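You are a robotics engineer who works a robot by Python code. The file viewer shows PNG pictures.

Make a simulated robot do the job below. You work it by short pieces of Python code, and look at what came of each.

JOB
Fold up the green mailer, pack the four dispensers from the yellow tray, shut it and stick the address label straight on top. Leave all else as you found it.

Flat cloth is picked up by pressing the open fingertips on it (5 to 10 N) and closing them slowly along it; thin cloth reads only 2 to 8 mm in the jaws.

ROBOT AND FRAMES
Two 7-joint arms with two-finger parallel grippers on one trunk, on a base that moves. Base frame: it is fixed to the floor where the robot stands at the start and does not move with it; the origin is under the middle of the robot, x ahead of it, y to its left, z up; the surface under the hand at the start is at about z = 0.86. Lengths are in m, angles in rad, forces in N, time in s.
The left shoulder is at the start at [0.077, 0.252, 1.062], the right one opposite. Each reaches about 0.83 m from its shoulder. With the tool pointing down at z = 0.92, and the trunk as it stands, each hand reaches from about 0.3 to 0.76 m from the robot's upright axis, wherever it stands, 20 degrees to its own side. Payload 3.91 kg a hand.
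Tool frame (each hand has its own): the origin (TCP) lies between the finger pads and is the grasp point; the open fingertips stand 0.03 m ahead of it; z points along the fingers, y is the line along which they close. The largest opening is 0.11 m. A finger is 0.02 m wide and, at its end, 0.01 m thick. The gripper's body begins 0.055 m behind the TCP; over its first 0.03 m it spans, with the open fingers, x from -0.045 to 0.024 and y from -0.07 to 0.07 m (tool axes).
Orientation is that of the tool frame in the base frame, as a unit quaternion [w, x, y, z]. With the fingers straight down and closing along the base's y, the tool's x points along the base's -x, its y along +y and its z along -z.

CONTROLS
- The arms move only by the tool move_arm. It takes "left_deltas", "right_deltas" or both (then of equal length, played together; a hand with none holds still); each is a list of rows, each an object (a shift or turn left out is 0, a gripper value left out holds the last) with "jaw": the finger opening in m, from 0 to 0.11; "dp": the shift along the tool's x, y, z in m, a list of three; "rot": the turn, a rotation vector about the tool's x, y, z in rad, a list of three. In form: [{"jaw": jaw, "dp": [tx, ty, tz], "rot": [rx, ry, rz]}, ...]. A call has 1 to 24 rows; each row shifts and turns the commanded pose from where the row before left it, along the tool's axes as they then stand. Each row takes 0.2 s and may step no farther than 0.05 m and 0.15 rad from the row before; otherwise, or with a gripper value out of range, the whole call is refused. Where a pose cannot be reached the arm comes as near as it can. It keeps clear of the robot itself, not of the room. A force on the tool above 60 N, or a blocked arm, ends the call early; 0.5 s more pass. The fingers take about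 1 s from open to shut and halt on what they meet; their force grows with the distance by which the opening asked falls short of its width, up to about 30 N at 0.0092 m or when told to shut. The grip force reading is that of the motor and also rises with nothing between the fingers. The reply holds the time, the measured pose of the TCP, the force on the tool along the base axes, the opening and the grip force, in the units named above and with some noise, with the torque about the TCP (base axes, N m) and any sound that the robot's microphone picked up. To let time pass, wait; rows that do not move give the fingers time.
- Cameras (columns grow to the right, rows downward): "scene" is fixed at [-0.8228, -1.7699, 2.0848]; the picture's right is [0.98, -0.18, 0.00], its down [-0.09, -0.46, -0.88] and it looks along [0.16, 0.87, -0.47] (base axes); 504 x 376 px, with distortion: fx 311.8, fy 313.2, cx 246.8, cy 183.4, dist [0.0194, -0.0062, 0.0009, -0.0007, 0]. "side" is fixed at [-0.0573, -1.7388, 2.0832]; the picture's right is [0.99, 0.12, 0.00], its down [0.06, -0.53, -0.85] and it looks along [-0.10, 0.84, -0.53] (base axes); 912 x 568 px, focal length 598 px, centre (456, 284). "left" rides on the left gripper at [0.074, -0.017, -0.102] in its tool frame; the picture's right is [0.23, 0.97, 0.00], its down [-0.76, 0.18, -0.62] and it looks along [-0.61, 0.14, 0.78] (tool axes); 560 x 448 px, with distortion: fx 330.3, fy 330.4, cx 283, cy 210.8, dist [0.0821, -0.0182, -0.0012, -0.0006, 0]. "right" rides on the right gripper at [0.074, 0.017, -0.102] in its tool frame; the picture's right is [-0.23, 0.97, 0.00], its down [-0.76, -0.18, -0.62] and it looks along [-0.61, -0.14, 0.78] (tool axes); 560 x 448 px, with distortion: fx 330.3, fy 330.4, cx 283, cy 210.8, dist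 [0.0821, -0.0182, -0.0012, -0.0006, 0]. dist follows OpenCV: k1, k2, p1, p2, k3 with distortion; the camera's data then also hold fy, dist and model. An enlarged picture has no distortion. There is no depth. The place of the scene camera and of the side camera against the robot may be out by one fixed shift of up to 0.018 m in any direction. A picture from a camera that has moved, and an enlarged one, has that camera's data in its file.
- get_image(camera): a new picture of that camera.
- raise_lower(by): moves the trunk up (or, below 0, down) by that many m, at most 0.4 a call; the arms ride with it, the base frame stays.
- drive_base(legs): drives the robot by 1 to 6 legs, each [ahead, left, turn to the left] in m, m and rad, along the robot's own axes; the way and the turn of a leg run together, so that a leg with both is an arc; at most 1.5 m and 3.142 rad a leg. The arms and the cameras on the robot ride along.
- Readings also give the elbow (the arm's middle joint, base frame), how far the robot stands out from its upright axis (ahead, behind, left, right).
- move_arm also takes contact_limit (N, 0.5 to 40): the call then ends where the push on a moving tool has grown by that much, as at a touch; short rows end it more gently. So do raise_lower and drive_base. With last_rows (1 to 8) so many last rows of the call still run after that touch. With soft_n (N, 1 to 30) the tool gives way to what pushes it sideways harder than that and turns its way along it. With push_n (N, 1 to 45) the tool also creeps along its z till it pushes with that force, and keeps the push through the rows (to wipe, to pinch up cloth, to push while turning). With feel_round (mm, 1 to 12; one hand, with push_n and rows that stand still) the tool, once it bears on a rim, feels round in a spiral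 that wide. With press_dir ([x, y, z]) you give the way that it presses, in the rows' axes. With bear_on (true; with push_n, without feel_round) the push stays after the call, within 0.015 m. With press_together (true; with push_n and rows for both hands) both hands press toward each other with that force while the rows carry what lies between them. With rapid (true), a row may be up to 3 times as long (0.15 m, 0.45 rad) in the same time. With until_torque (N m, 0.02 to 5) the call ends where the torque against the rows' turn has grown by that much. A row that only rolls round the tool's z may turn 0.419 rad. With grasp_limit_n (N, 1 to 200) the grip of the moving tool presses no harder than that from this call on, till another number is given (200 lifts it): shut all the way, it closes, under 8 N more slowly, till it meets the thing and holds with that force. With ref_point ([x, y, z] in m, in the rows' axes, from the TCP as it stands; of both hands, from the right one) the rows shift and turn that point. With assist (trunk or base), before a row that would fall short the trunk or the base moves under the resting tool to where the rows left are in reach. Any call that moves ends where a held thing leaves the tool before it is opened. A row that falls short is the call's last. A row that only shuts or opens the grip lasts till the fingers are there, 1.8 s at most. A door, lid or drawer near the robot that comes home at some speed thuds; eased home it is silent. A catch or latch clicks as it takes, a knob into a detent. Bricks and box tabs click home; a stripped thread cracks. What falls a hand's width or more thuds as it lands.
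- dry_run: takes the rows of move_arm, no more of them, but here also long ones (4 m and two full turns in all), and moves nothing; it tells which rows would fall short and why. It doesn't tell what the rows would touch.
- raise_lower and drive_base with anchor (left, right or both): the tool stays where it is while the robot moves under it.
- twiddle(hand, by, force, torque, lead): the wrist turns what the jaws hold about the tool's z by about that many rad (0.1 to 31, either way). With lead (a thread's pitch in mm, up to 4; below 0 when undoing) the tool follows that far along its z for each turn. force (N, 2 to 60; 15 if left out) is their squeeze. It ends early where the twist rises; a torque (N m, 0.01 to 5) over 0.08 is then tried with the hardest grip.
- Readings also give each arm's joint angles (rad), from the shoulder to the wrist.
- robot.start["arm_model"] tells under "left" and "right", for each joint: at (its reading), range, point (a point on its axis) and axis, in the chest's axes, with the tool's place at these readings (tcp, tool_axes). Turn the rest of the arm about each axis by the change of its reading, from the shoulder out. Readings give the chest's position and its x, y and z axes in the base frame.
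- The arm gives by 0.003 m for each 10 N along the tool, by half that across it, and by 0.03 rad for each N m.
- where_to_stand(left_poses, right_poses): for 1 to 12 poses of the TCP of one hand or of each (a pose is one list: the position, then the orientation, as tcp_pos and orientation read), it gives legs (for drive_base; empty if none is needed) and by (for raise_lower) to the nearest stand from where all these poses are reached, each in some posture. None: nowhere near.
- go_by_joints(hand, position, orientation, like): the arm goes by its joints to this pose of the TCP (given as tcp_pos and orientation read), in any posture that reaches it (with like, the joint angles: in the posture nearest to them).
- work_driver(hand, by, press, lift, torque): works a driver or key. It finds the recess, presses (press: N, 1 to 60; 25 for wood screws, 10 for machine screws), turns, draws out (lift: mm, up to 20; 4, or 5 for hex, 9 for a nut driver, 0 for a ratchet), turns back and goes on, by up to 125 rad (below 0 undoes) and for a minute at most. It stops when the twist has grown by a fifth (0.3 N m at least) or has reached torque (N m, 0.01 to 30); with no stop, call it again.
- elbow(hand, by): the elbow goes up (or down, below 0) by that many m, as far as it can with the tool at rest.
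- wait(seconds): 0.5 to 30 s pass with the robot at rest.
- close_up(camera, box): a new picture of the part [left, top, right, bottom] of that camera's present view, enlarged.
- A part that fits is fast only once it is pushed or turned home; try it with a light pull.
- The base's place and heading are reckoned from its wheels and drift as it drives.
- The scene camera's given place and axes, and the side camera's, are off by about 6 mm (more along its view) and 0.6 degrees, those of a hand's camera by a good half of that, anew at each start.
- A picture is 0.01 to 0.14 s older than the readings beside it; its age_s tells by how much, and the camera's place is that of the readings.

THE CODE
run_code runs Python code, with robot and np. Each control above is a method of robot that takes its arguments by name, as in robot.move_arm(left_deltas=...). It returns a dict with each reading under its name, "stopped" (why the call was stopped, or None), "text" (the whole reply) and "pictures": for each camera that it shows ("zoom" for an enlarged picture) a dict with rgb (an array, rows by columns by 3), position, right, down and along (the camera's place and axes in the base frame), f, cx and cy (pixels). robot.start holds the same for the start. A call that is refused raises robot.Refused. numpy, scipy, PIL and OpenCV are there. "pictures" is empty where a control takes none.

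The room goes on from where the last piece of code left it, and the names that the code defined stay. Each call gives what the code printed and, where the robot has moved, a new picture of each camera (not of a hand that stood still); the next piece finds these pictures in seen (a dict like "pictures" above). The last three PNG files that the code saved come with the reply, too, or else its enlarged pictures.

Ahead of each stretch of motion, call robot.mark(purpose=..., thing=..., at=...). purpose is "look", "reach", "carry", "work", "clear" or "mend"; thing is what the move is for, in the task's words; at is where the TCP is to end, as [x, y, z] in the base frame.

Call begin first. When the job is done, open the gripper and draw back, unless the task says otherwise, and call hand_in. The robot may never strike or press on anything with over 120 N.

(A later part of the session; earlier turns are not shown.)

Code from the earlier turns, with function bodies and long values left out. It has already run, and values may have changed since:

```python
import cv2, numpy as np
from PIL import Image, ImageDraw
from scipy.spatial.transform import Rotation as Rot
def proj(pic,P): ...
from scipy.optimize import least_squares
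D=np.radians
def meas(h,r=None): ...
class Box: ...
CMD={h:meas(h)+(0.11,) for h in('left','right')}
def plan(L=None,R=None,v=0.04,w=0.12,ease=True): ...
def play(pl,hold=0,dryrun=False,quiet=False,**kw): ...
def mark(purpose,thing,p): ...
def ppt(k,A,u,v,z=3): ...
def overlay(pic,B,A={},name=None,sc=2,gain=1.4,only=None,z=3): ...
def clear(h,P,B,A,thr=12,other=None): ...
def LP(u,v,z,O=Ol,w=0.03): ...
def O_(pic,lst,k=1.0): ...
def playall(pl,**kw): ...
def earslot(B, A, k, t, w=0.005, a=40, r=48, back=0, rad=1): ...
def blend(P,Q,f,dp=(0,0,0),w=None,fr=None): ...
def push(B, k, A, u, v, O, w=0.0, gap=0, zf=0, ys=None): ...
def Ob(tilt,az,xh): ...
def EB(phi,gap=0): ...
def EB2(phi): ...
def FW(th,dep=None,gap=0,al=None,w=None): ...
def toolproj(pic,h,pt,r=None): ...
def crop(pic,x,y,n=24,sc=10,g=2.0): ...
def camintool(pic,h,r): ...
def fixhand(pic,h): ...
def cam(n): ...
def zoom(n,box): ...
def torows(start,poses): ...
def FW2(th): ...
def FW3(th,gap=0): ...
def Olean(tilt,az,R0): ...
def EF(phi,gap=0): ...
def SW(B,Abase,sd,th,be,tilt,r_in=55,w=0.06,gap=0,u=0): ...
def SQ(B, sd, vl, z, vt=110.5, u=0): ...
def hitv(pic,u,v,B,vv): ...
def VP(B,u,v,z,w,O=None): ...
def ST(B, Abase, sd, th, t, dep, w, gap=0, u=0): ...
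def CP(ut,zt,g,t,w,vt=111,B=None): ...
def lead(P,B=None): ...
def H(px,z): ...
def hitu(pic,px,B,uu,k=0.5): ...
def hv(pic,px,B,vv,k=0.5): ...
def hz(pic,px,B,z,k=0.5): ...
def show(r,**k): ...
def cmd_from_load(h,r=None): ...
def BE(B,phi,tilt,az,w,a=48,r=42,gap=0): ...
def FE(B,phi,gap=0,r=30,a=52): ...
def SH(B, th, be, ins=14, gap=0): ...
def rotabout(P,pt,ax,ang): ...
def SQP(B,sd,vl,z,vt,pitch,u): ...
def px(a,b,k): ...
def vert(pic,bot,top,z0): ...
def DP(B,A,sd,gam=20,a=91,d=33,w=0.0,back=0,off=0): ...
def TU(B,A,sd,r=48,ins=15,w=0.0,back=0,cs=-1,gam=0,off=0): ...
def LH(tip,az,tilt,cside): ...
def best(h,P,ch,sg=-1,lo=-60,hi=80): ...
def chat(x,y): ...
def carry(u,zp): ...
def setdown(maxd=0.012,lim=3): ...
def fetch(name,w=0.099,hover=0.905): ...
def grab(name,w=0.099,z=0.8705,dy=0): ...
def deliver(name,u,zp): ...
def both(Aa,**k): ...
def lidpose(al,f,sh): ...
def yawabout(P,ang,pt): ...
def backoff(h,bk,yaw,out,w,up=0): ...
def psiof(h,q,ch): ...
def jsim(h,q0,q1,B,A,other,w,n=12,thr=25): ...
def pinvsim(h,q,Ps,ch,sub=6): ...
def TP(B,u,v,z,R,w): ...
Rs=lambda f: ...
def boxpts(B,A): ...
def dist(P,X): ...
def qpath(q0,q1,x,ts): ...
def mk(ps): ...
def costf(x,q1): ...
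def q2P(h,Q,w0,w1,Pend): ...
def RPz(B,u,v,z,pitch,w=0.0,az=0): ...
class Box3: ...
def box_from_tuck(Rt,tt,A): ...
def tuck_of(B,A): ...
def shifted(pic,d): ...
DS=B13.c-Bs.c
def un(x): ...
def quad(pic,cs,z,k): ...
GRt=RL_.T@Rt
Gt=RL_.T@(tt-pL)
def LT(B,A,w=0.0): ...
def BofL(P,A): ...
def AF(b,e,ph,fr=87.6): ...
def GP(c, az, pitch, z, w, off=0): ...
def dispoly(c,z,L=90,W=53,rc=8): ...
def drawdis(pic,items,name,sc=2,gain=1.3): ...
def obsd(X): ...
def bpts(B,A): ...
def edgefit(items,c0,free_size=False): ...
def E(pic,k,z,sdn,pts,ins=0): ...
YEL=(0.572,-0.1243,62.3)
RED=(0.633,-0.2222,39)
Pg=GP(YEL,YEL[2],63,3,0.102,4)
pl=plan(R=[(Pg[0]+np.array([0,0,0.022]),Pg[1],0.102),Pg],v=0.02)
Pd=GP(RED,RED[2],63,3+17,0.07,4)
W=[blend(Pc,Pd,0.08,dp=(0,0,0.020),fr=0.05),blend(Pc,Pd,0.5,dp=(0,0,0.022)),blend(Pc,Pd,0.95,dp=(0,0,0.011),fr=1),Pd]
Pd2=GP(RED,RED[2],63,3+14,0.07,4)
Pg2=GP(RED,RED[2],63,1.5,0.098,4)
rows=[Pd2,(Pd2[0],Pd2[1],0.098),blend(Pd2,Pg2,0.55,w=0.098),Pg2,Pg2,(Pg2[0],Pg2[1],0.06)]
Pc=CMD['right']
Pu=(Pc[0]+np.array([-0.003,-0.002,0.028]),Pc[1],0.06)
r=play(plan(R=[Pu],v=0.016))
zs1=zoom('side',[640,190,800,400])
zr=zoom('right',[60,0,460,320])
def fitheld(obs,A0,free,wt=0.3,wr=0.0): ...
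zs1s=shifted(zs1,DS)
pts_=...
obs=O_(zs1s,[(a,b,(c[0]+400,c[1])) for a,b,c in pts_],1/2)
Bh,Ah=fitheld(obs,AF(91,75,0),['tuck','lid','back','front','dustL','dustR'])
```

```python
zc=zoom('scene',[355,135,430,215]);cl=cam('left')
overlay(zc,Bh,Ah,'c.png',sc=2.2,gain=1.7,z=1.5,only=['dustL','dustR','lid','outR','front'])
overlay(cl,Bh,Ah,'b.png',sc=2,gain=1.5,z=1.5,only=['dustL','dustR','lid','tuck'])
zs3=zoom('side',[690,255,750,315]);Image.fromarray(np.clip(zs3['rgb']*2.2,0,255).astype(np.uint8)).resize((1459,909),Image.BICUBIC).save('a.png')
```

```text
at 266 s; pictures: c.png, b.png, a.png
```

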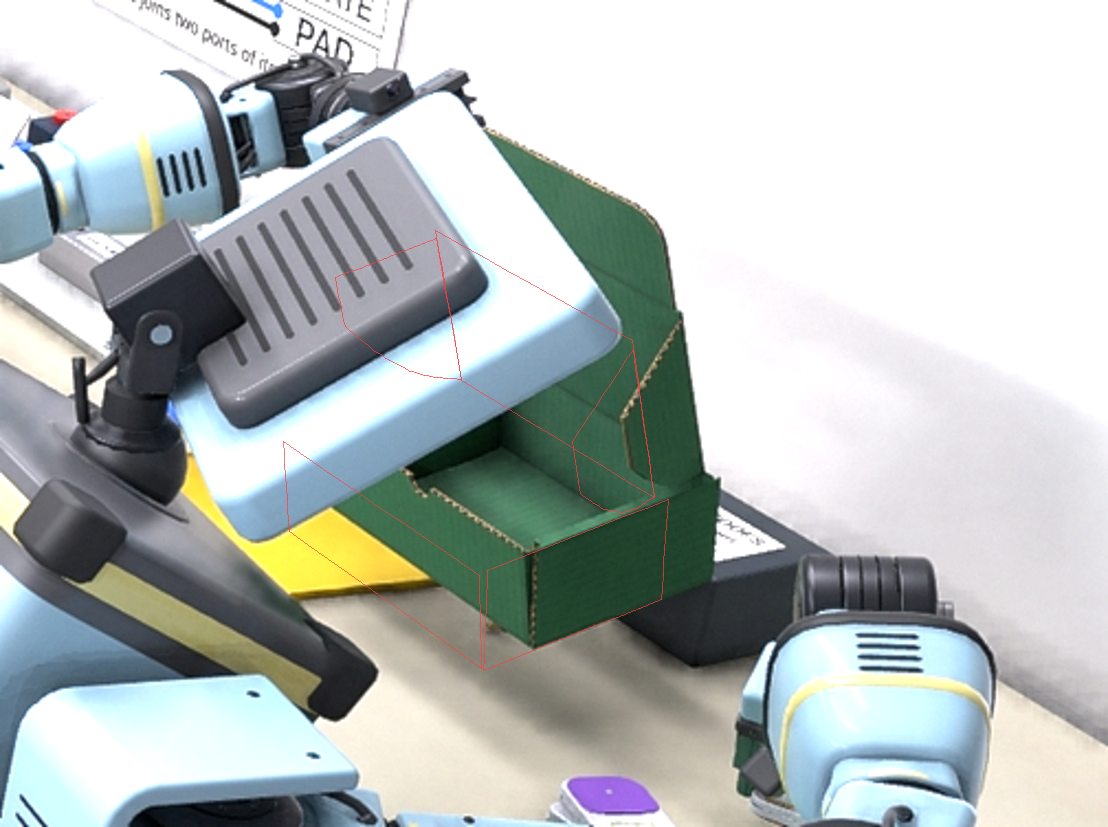

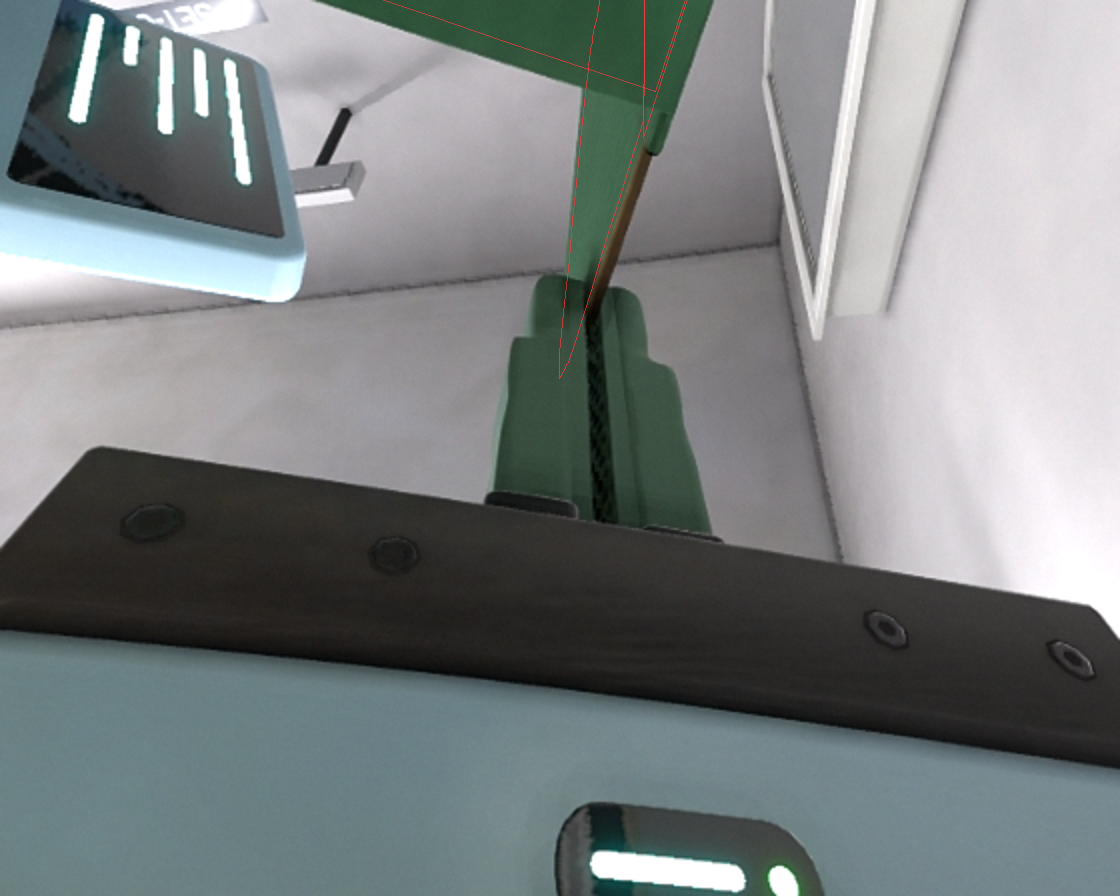

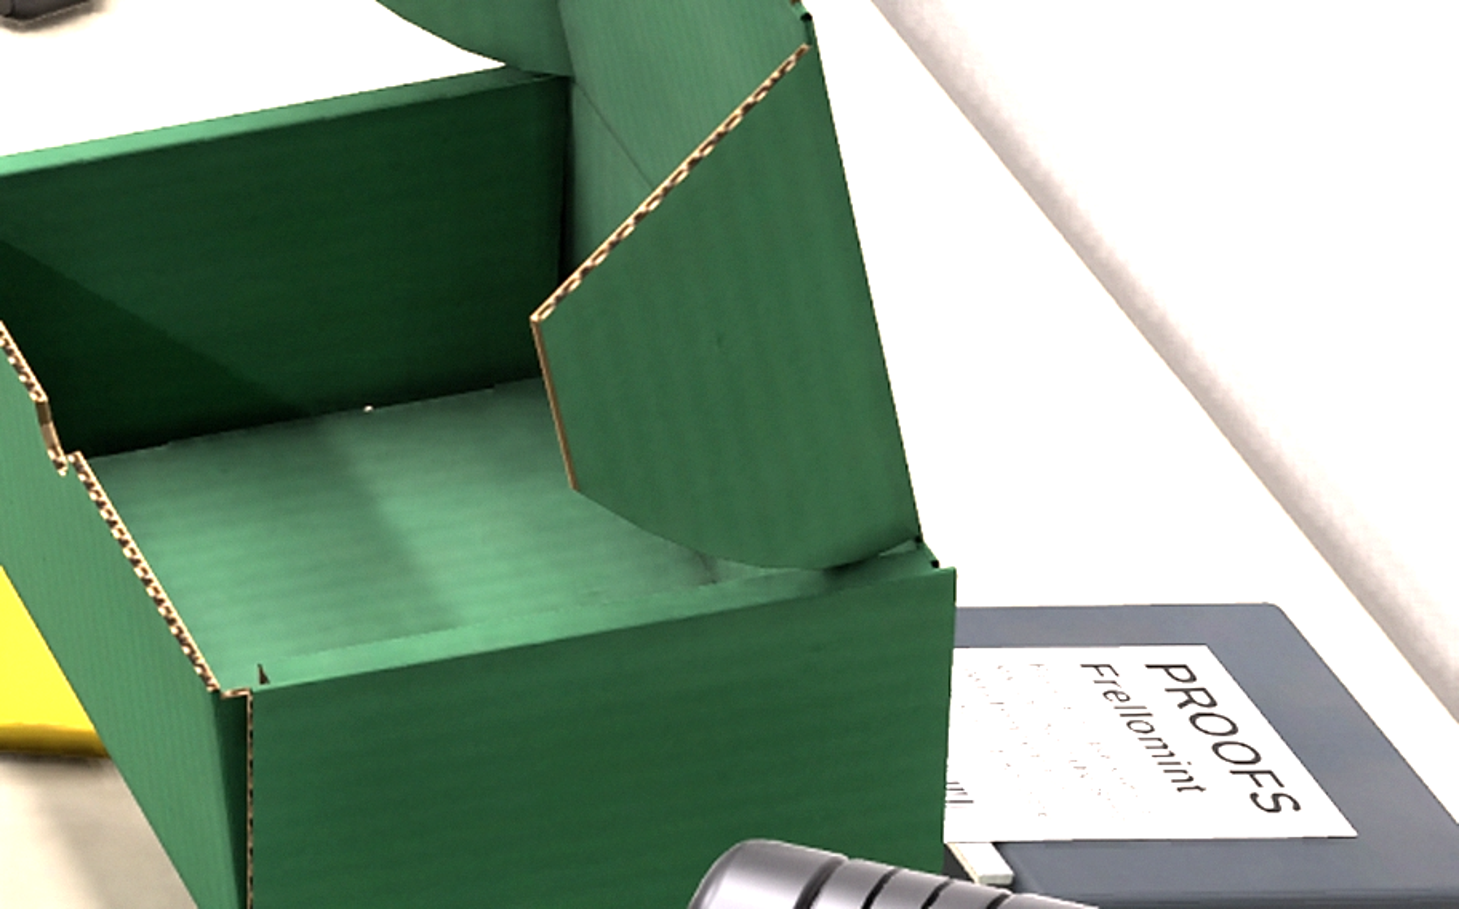

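```python
Bset=Box([0.646,-0.195,0.8595],D(8))
def AO(e,b=92,dl=50,dr=70,ph=0): return dict(AF(b,e,ph,86.5),dustL=dl,dustR=dr)
A80=AO(80);PS_=LT(Bset,A80);P0=CMD['left']
def up(P,dz,dx=0,dy=0): return (P[0]+np.array([dx,dy,dz]),P[1],P[2])
def LB(x,y,z,e=80): return LT(Box([x,y,0.8595+z],D(8)),AO(e))
WL=[LB(0.585,0.0,0.108,79),LB(0.622,-0.085,0.098),LB(0.643,-0.165,0.062),LB(0.646,-0.195,0.016)]
PRw=RPz(Bset,-150,-28,104,63,0.06);Pc=CMD['right']
WR=[blend(Pc,PRw,0.4,dp=(0,-0.008,0.018)),PRw]
plL=plan(L=WL,v=0.028,w=0.1)['left'];plR=plan(R=WR,v=0.03,w=0.11)['right'];print(len(plL),len(plR))
N=len(plL)+2;pl={'left':[P0]*2+plL,'right':plR+[plR[-1]]*(N-len(plR))}
for i,(P,Q) in enumerate(zip(pl['left'],pl['right'])):
    B=BofL(P,A80);X=bpts(B,A80)
    print(i,B.c.round(3),'zmin %.3f holder %.0f'%(X[:,2].min(),obsd(X)),'R',Q[0].round(3),clear('right',Q,B,A80,45,P))
print(play(pl,dryrun=True))
```

```text
13 7
0 [0.582 0.064 0.949] zmin 0.932 holder 34 R [ 0.613 -0.234  0.931] f+/table 40, f-/table 40
1 [0.582 0.064 0.949] zmin 0.932 holder 34 R [ 0.594 -0.24   0.95 ] 
2 [0.58  0.055 0.952] zmin 0.939 holder 33 R [ 0.573 -0.244  0.964] 
3 [0.578 0.036 0.959] zmin 0.952 holder 34 R [ 0.551 -0.245  0.974] 
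4 [0.58  0.016 0.965] zmin 0.963 holder 35 R [ 0.527 -0.245  0.983] 
5 [ 0.589 -0.005  0.966] zmin 0.967 holder 33 R [ 0.501 -0.245  0.989] 
6 [ 0.601 -0.028  0.965] zmin 0.966 holder 30 R [ 0.488 -0.245  0.99 ] 
7 [ 0.611 -0.054  0.962] zmin 0.964 holder 27 R [ 0.488 -0.245  0.99 ] 
8 [ 0.62  -0.08   0.958] zmin 0.960 holder 23 R [ 0.488 -0.245  0.99 ] 
9 [ 0.629 -0.106  0.952] zmin 0.954 holder 17 R [ 0.488 -0.245  0.99 ] 
10 [ 0.636 -0.132  0.942] zmin 0.944 holder 8 R [ 0.488 -0.245  0.99 ] 
11 [ 0.641 -0.155  0.929] zmin 0.930 holder 29 R [ 0.488 -0.245  0.99 ] 
12 [ 0.644 -0.174  0.912] zmin 0.914 holder 48 R [ 0.488 -0.245  0.99 ] 
13 [ 0.646 -0.189  0.889] zmin 0.890 holder 63 R [ 0.488 -0.245  0.99 ] 
14 [ 0.646 -0.195  0.875] zmin 0.877 holder 65 R [ 0.488 -0.245  0.99 ] 
every row is in reach
at 266 s; pictures: scene, side
```

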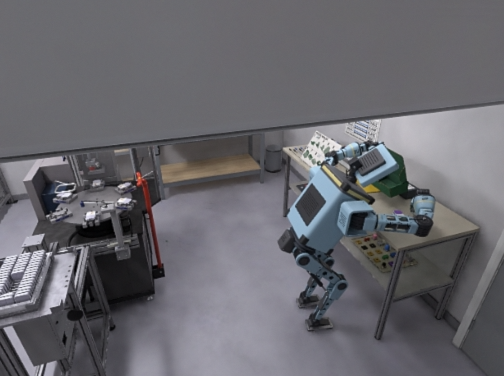

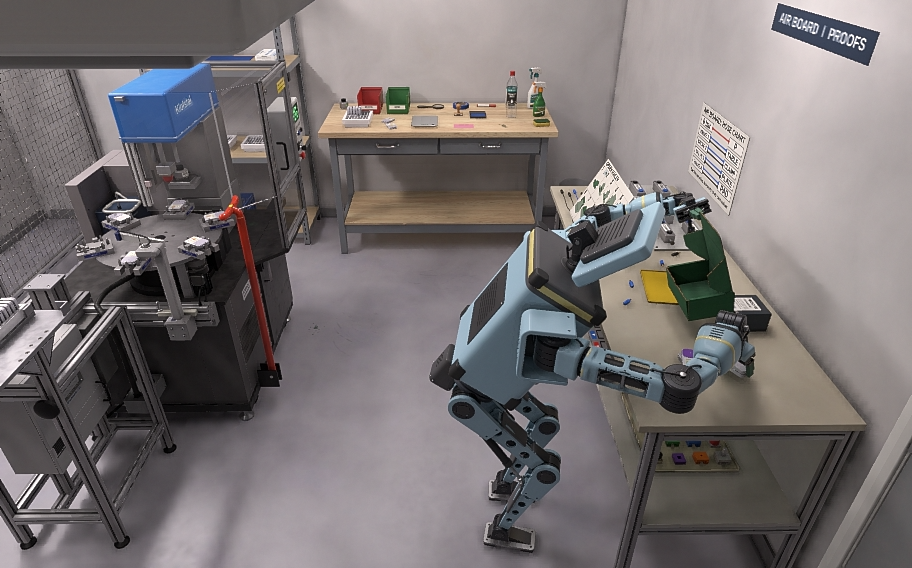

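```python
WL=[LB(0.583,0.0,0.112,79),LB(0.610,-0.085,0.112),LB(0.634,-0.165,0.090),LB(0.645,-0.192,0.052),LB(0.646,-0.195,0.016)]
plL=plan(L=WL,v=0.026,w=0.1)['left']
N=len(plL)+2;pl={'left':[P0]*2+plL,'right':plR+[plR[-1]]*(N-len(plR))}
print([round(obsd(bpts(BofL(P,A80),A80))) for P in pl['left']],[clear('right',Q,BofL(P,A80),A80,30,P) for P,Q in zip(pl['left'],pl['right'])])
mark('mend','green mailer',WL[-1][0])
r=play(pl)
pL,RL_=meas('left');Bn=BofL((pL,RL_,0),A80)
zs1=zoom('side',[660,260,790,400]);overlay(shifted(zs1,DS),Bn,A80,'a.png',sc=1.6,gain=1.7,z=1.5,only=['tuck','lid','back','outR','dustR','front','dustL'])
cr=cam('right');overlay(cr,Bn,A80,'b.png',sc=2.4,gain=1.5,z=0,only=['front','outR','outL','dustR','dustL'])
```

```text
[34, 34, 34, 36, 38, 38, 37, 36, 36, 36, 32, 29, 39, 54, 66, 69, 65] ['', '', '', '', '', '', '', '', '', '', '', '', '', '', '', '', '']
t 269.6 stopped: None
  left [0.6723, -0.0786, 1.1357] [-0.2, -0.4, -1.3] [0.09, -0.01, -0.02] 0.0021 29.8 [2.105, 0.48, -1.377, 0.939, 0.099, 1.026, 1.401]
  right [0.488, -0.247, 0.9912] [-0.8, -0.5, -0.2] [0.02, 0.0, 0.0] 0.0882 24.0 [2.262, 0.513, -1.384, 2.016, 1.311, -1.642, 1.328]
  >> left joints allow a turn about the tool's z of: [4.887, -1.92] | right joints allow a turn about the tool's z of: [1.745, -4.363]
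  err left [ 0.3  1.2 -0.3] [ 0.   0.1 -0.1]
  err right [ 0.1 -1.5  1. ] [-0.1 -0.1  0.1]
at 270 s; pictures: scene, right, left, side, a.png, b.png
```

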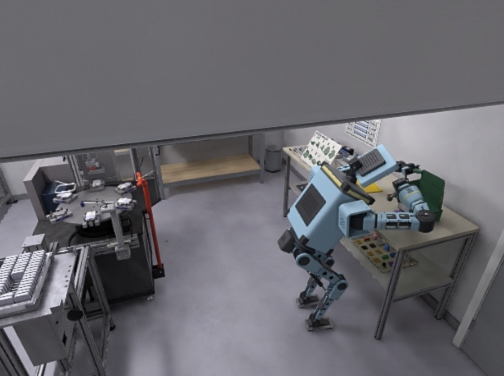

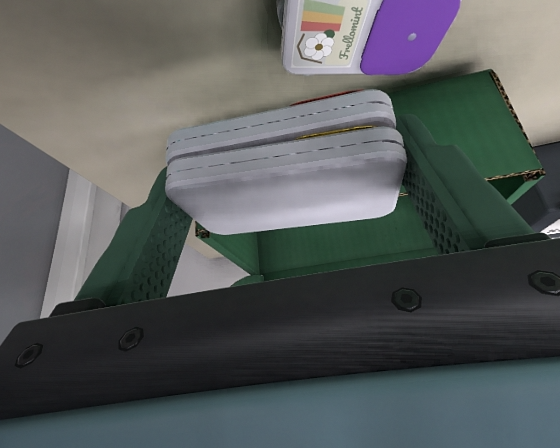

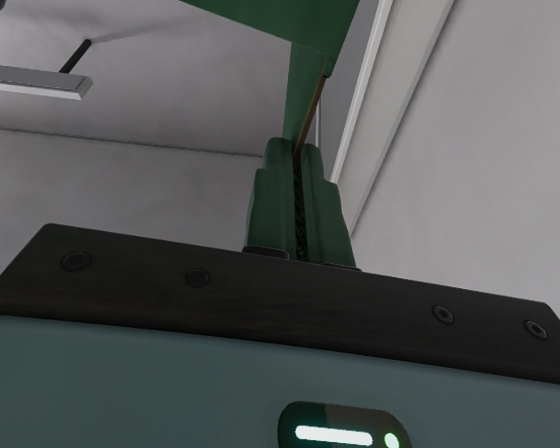

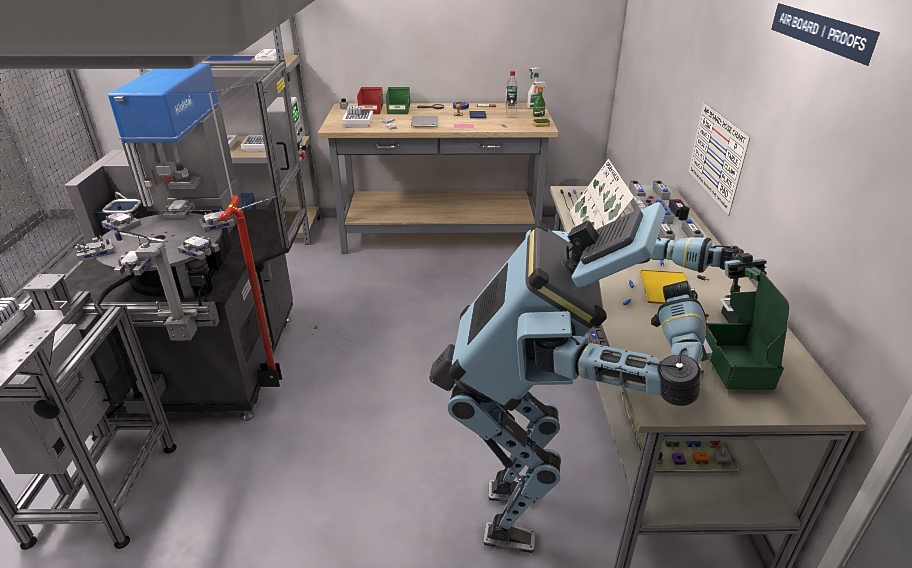

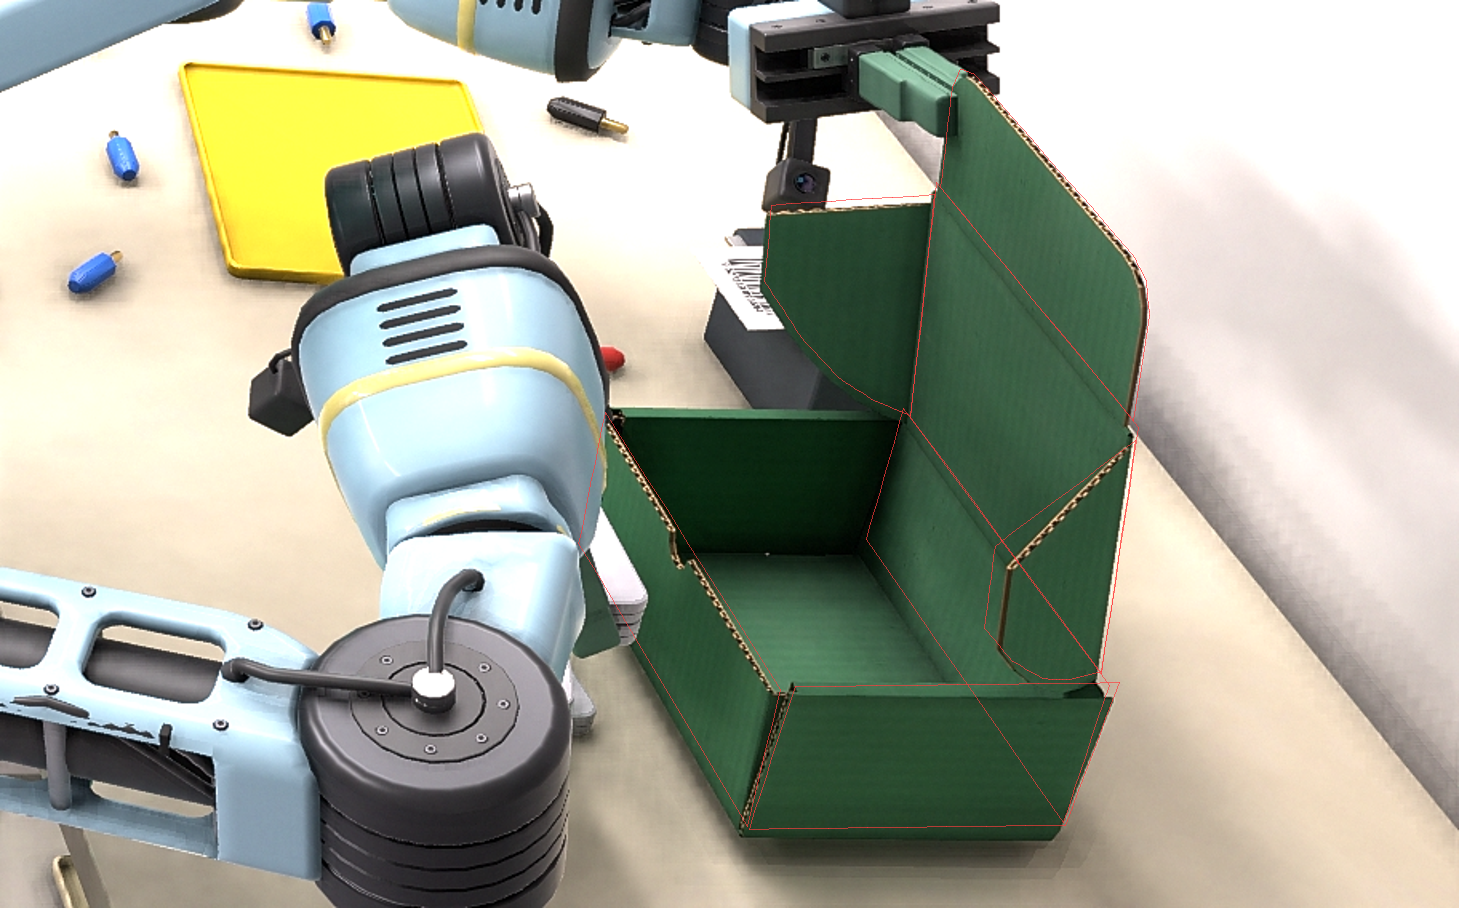

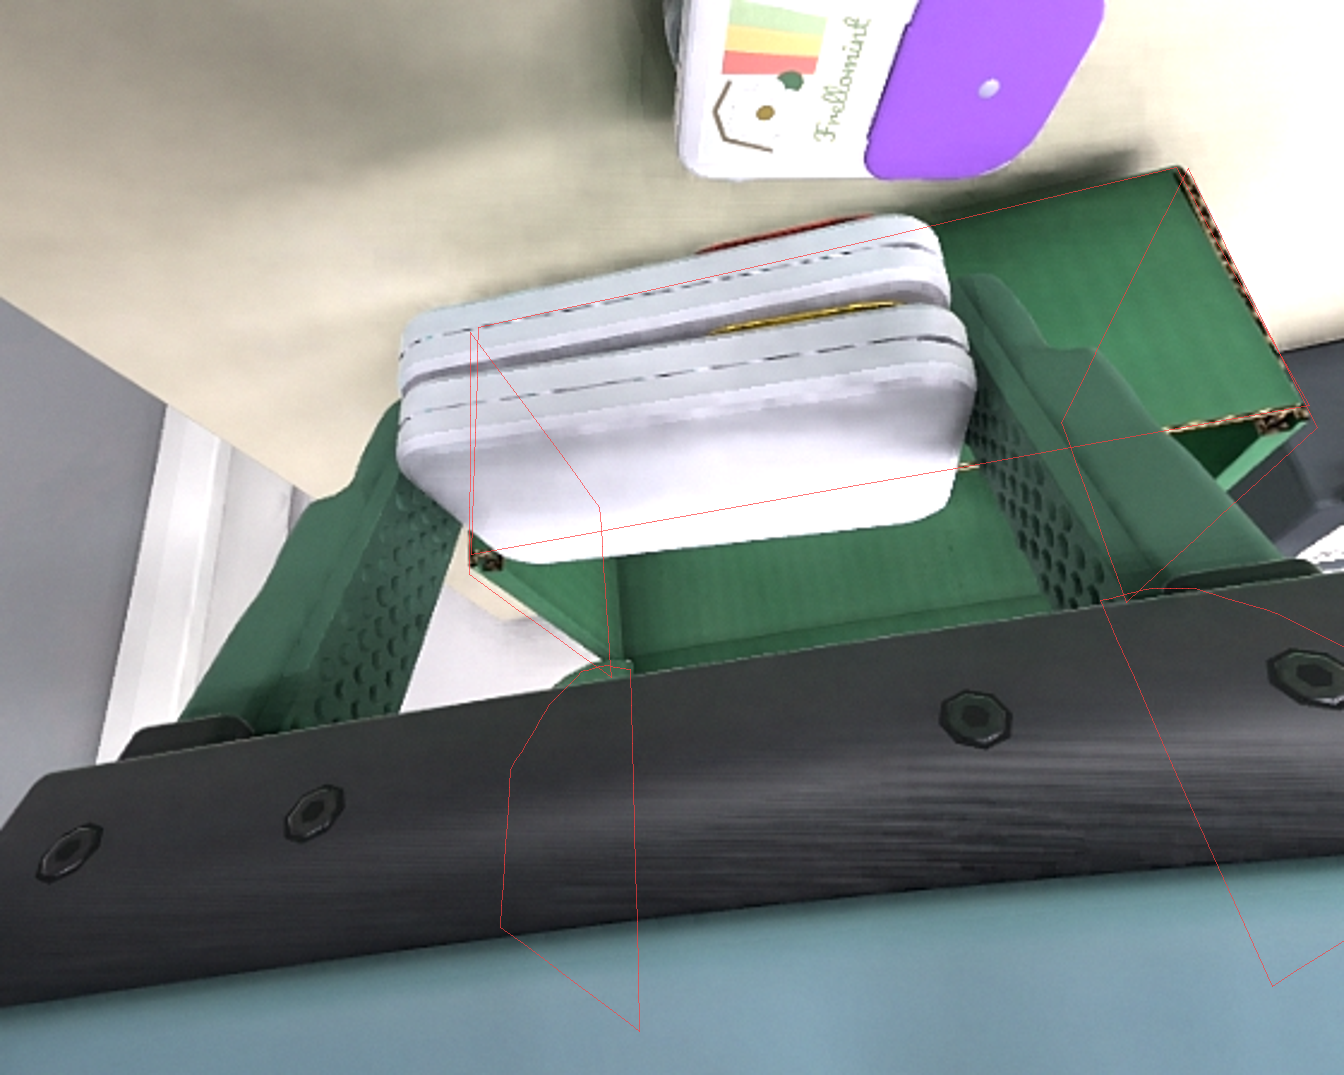

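```python
Lset=LB(0.646,-0.195,0.0025)
B14=Box(BofL((pL,RL_,0),A80).c*np.array([1,1,0])+np.array([0,0,0.8595]),BofL((pL,RL_,0),A80).yaw);print(B14.c,np.degrees(B14.yaw))
A80=AO(80,dr=55)
def RI(u,z,pt=63,w=0.06,v=0): return RPz(B14,u,v,z,pt,w)
WR=[RI(-90,106,v=-12),RI(-35,100),RI(8,66),RI(33,28),RI(38,9)]
plR=plan(R=WR,v=0.026,w=0.1)['right']
for Q in plR: print(B14.inv(Q[0]+Q[1][:,2]*0.03).round(),clear('right',(Q[0],Q[1],0.098),B14,A80,16,Lset))
print(len(plR),play({'right':plR},dryrun=True))
```

```text
[ 0.6458 -0.1938  0.8595] 7.899120069703417
[-139.  -26.  105.] 
[-116.  -19.  106.] 
[-93. -13. 106.] 
[-69.  -6. 105.] 
[-45.  -1. 102.] 
[-24.   0.  96.] 
[-5.  0. 80.] 
[11.  0. 62.] 
[26. -0. 42.] 
[35. -0. 21.] f+/base 13, f-/base 13, cam/front 10, f+/table 16, f-/table 16
[38.  0.  9.] f+/base 2, f-/base 2, cam/front -2, f+/table 4, f-/table 4
11 every row is in reach
at 270 s; pictures: scene, side
```

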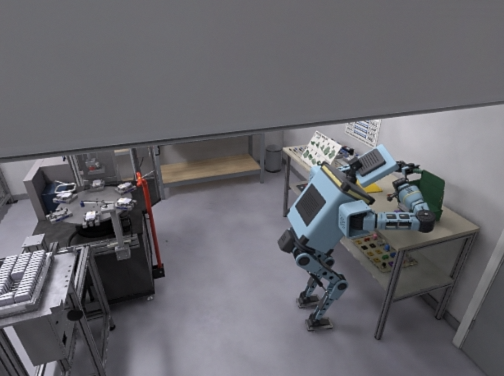

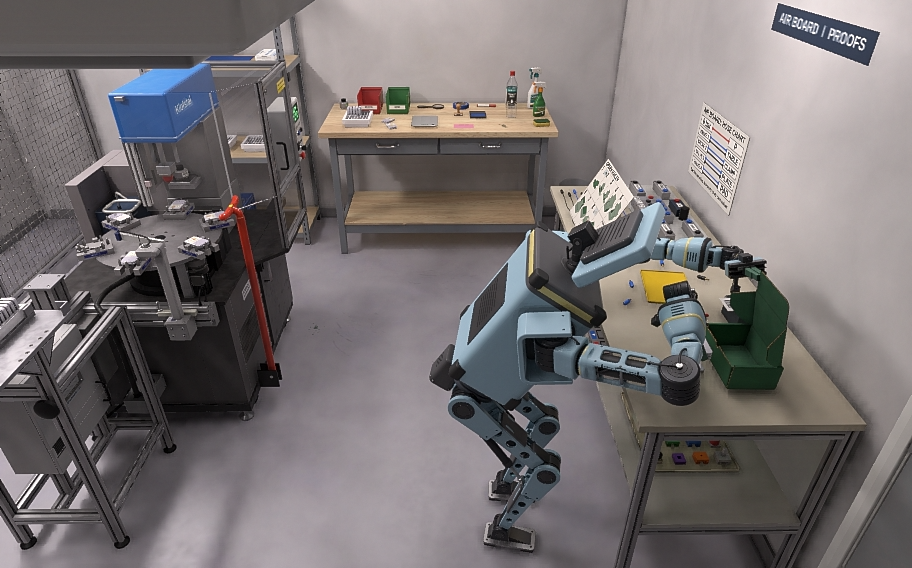

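```python
P0=CMD['left'];plL=[blend(P0,Lset,f) for f in(0.4,0.75,1.0)]
plR2=[CMD['right']]*2+plR[:-1]+[RI(37,14),RI(38,9.5),RI(38,9.5)]
pl={'left':plL+[Lset]*(len(plR2)-3),'right':plR2}
mark('mend','red and yellow dispensers',plR2[-1][0])
r=play(pl)
zs1=zoom('side',[680,260,800,400]);overlay(shifted(zs1,DS),B14,A80,'a.png',sc=1.6,gain=1.7,z=1.5,only=['tuck','lid','back','outR','front'])
cr=cam('right');overlay(cr,B14,A80,'b.png',sc=2.4,gain=2.2,z=3,only=['base','back','inR','inL'])
```

```text
t 272.8 stopped: None
  left [0.6694, -0.0791, 1.1258] [-0.9, -0.7, 4.4] [0.17, 0.02, 0.01] 0.0021 29.7 [2.086, 0.487, -1.372, 0.955, 0.098, 1.025, 1.384]
  right [0.6686, -0.1917, 0.8955] [0.1, 0.1, 2.3] [0.02, 0.07, 0.03] 0.0882 24.0 [2.122, 0.161, -1.515, 1.161, 1.169, -1.307, 0.895]
  >> left joints allow a turn about the tool's z of: [4.887, -1.92] | right joints allow a turn about the tool's z of: [2.793, -3.84]
  err left [-2.6  0.7  3.3] [ 0.  -0.2 -0.3]
  err right [-1.4 -1.3 -0.2] [-0.1 -0.1  0.2]
at 273 s; pictures: scene, right, left, side, a.png, b.png
```

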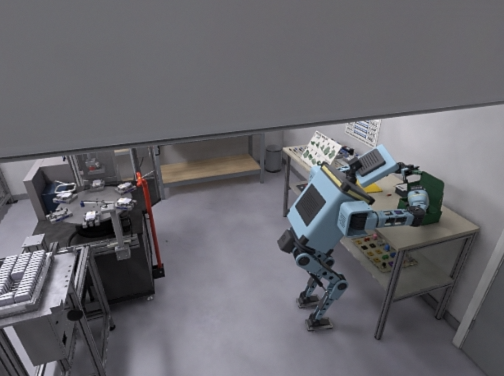

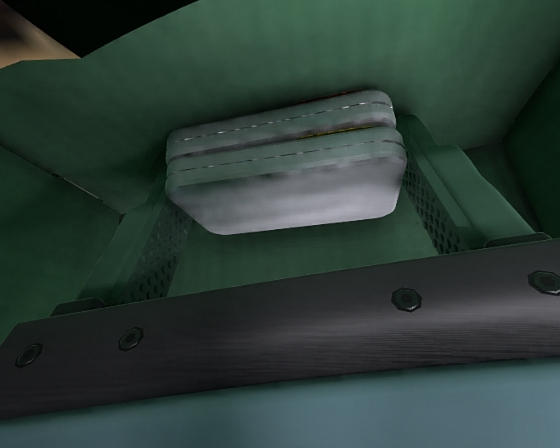

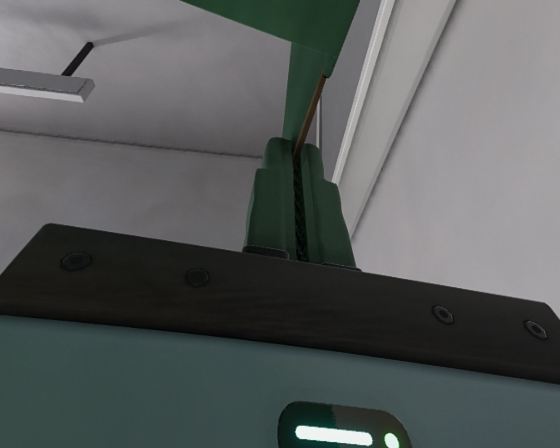

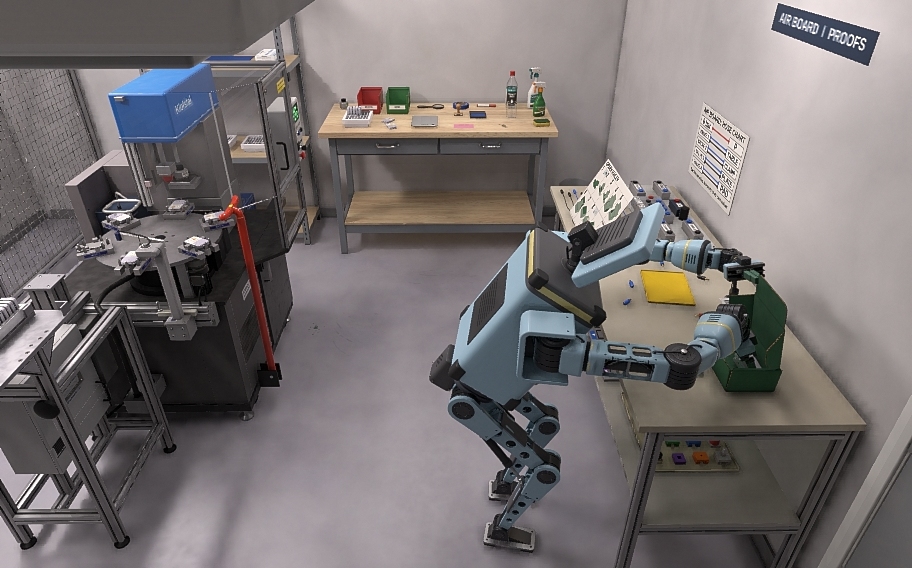

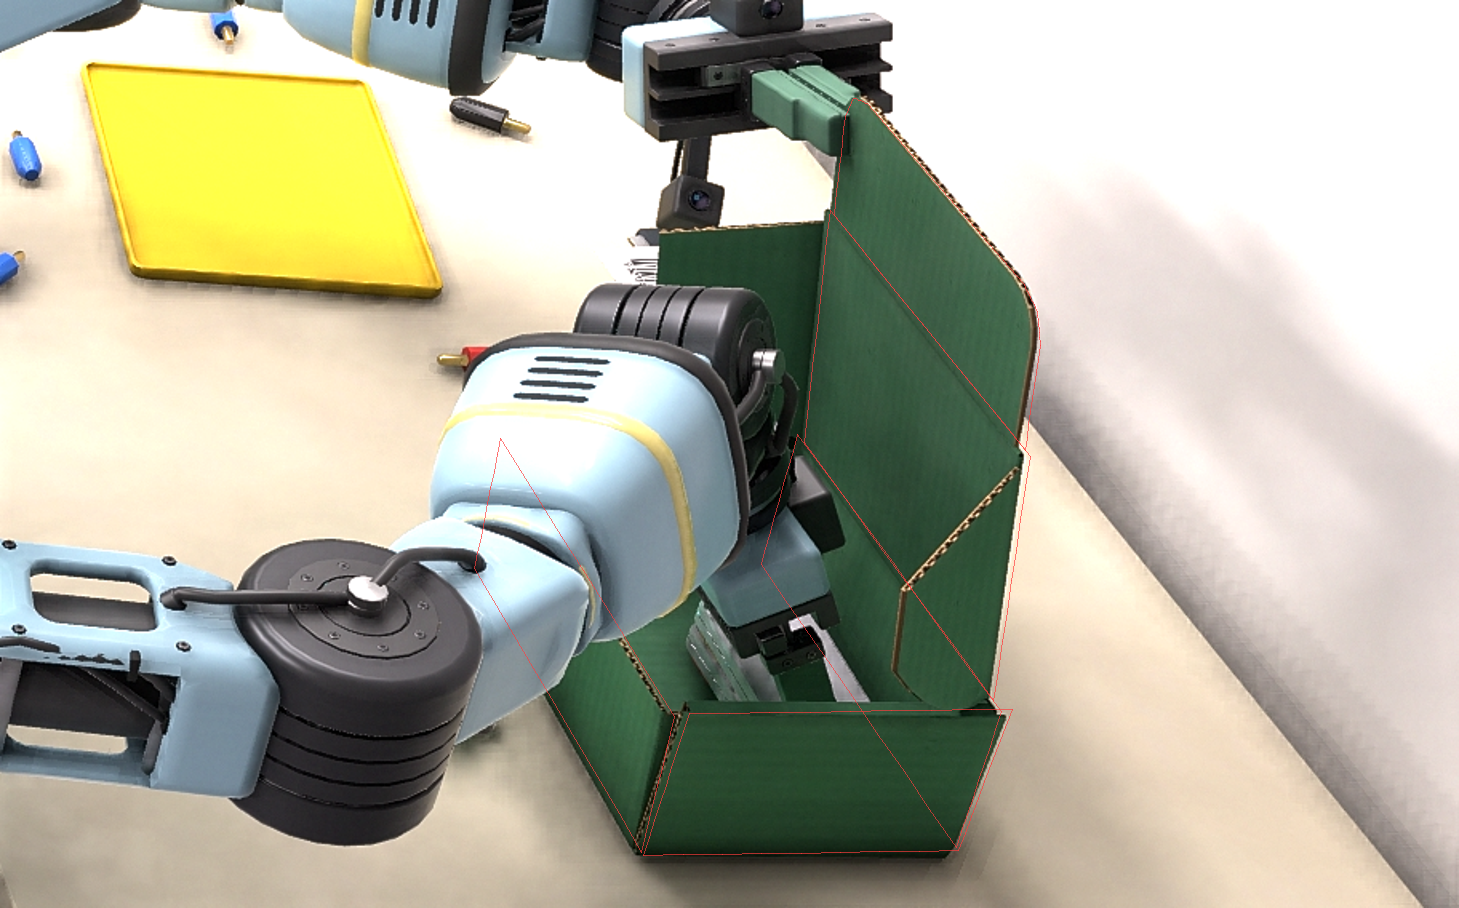

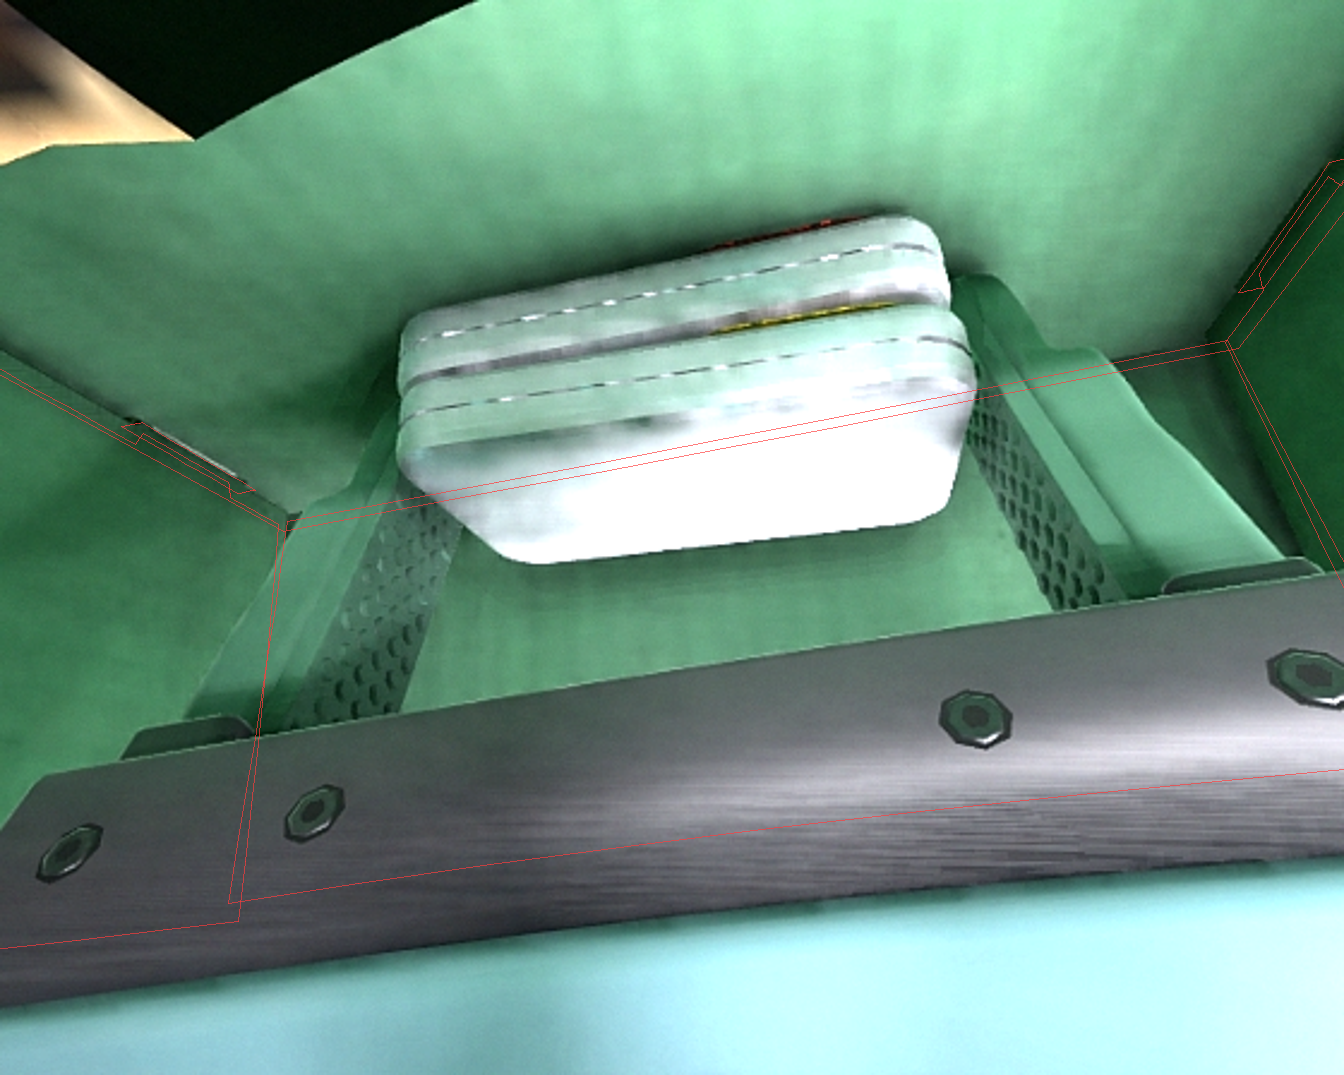

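```python
STK=(0.507,-0.195,3)
Pg=GP(STK,STK[2],69,1.5,0.11,9);Ppre=(Pg[0]+np.array([-0.004,0,0.058]),Pg[1],0.11)
o=0.099
WR=[RI(35,30,w=o),RI(14,68,64,w=o),RI(-35,102,66,w=o),RI(-90,100,68,w=0.11),Ppre]
P0=CMD['right'];pl=plan(R=WR,v=0.032,w=0.1);pl['right']=[(P0[0],P0[1],o)]+[(P[0],P[1],max(P[2],o)) for P in pl['right']]
for Q in pl['right']: print(B14.inv(Q[0]+Q[1][:,2]*0.03).round(),round(Q[2],3),clear('right',Q,B14,A80,14))
mark('mend','purple and blue dispensers',Ppre[0])
r=play(pl)
zr=zoom('right',[80,0,480,320]);PUR=(0.5057,-0.1943,-7);BLU=(0.508,-0.196,13);drawdis(zr,[(PUR,23),(BLU,9)],'b.png')
```

```text
[38.  0.  9.] 0.099 f+/base 3, f-/base 3, cam/front -2, f+/table 4, f-/table 4
[38.  0. 12.] 0.099 f+/base 5, f-/base 5, cam/front 1, f+/table 7, f-/table 7
[36. -0. 24.] 0.099 cam/front 12
[29.  0. 45.] 0.099 
[10.  0. 72.] 0.099 
[-14.   0.  94.] 0.099 
[-42.  -0. 102.] 0.1 
[-74.  -1. 101.] 0.107 f+/front 14, f-/front 14
[-101.    2.   97.] 0.11 
[-123.   11.   77.] 0.11 
[-133.   18.   63.] 0.11 
t 276.4 stopped: None
  left [0.6705, -0.0801, 1.1261] [-1.0, -1.3, 6.1] [0.09, -0.01, 0.01] 0.0021 30.0 [2.086, 0.485, -1.37, 0.951, 0.099, 1.026, 1.384]
  right [0.5022, -0.1965, 0.9511] [0.0, 0.1, 0.2] [0.02, 0.01, 0.04] 0.1101 0.0 [2.225, 0.333, -1.45, 1.82, 1.323, -1.637, 1.408]
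  >> right joints allow a turn about the tool's z of: [1.745, -4.363]
  err right [ 0.9 -1.4  0.5] [0.2 0.  0.1]
at 276 s; pictures: scene, right, side, b.png
```

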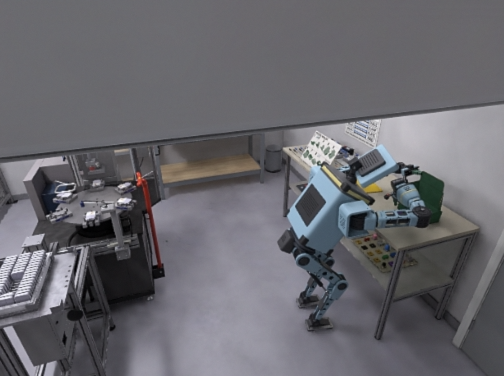

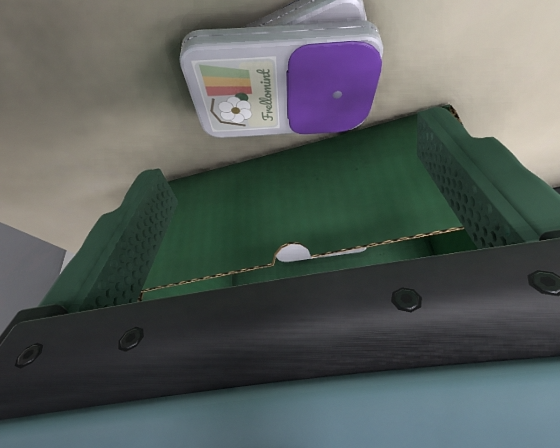

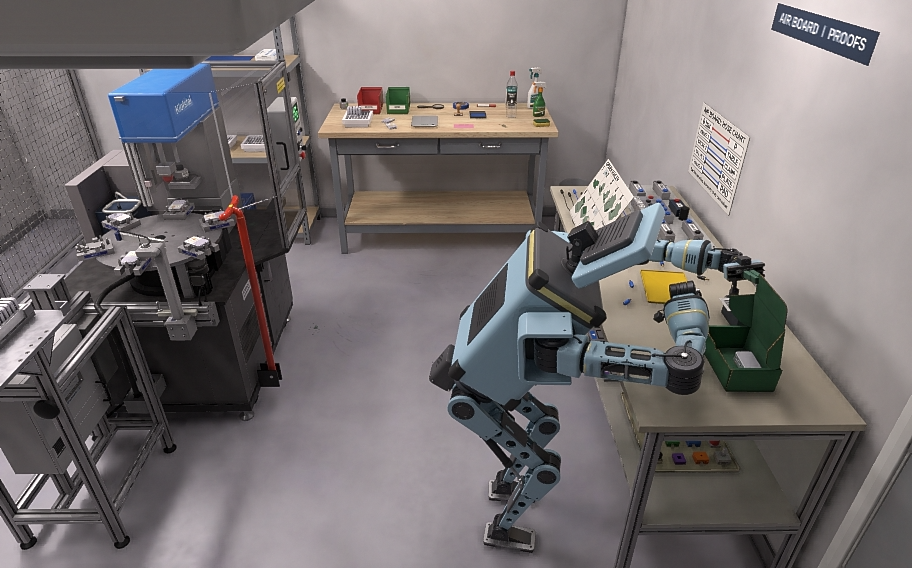

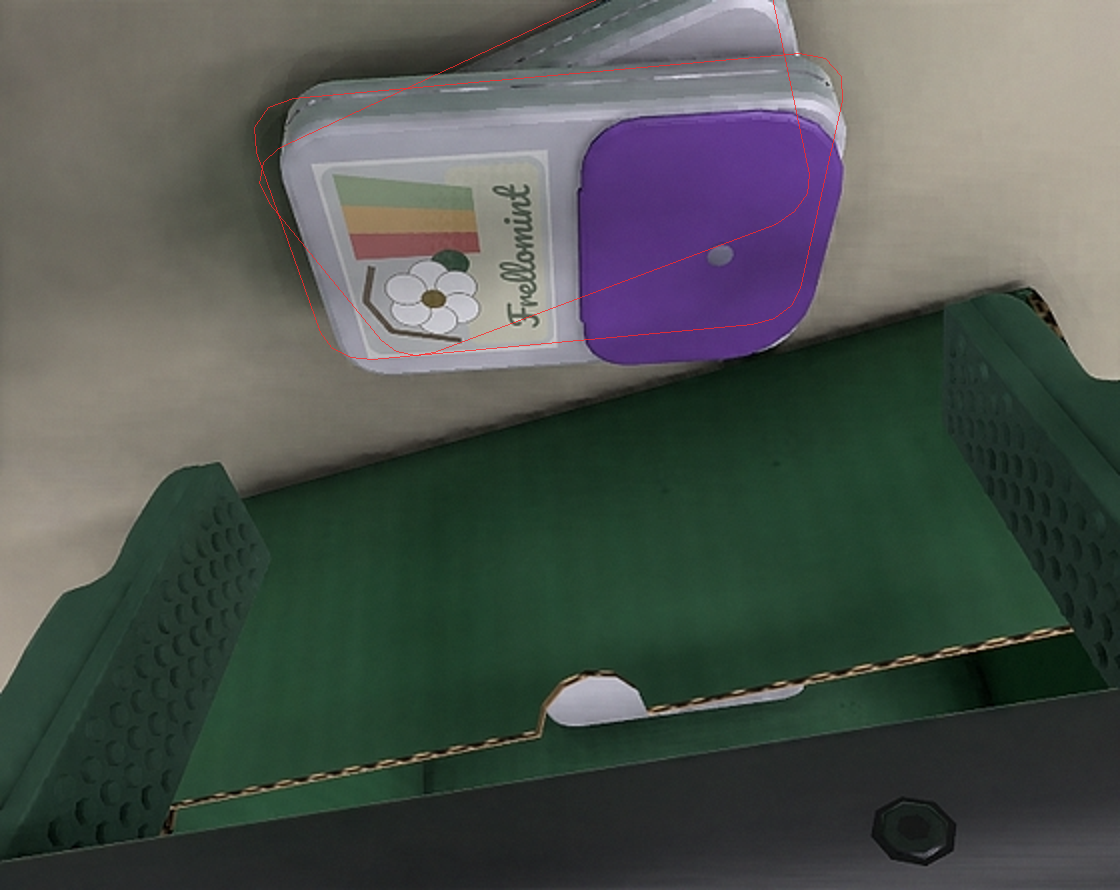

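```python
STK=(0.508,-0.1918,3)
Pg=GP(STK,STK[2],72,2.2,0.11,7)
mark('mend','purple and blue dispensers',Pg[0])
pl=plan(R=[up(Pg,0.03),Pg],v=0.022);pl['right']+=[Pg,(Pg[0],Pg[1],0.06)]
r=play(pl)
zr=zoom('right',[80,0,480,320]);drawdis(zr,[],'b.png')
```

```text
t 279.0 stopped: None
  left [0.6706, -0.0801, 1.1261] [-0.2, -0.2, 5.4] [0.02, -0.03, 0.0] 0.0021 29.7 [2.073, 0.483, -1.37, 0.946, 0.101, 1.03, 1.374]
  right [0.5047, -0.194, 0.8921] [0.7, -0.8, 1.3] [-0.01, -0.06, 0.04] 0.0918 23.1 [2.119, 0.321, -1.515, 1.784, 1.257, -1.573, 1.396]
  >> right joints allow a turn about the tool's z of: [1.745, -4.363]
  err right [-1.  -2.1 -1.2] [-0.  -0.1  0.1]
at 279 s; pictures: scene, right, side, b.png
```

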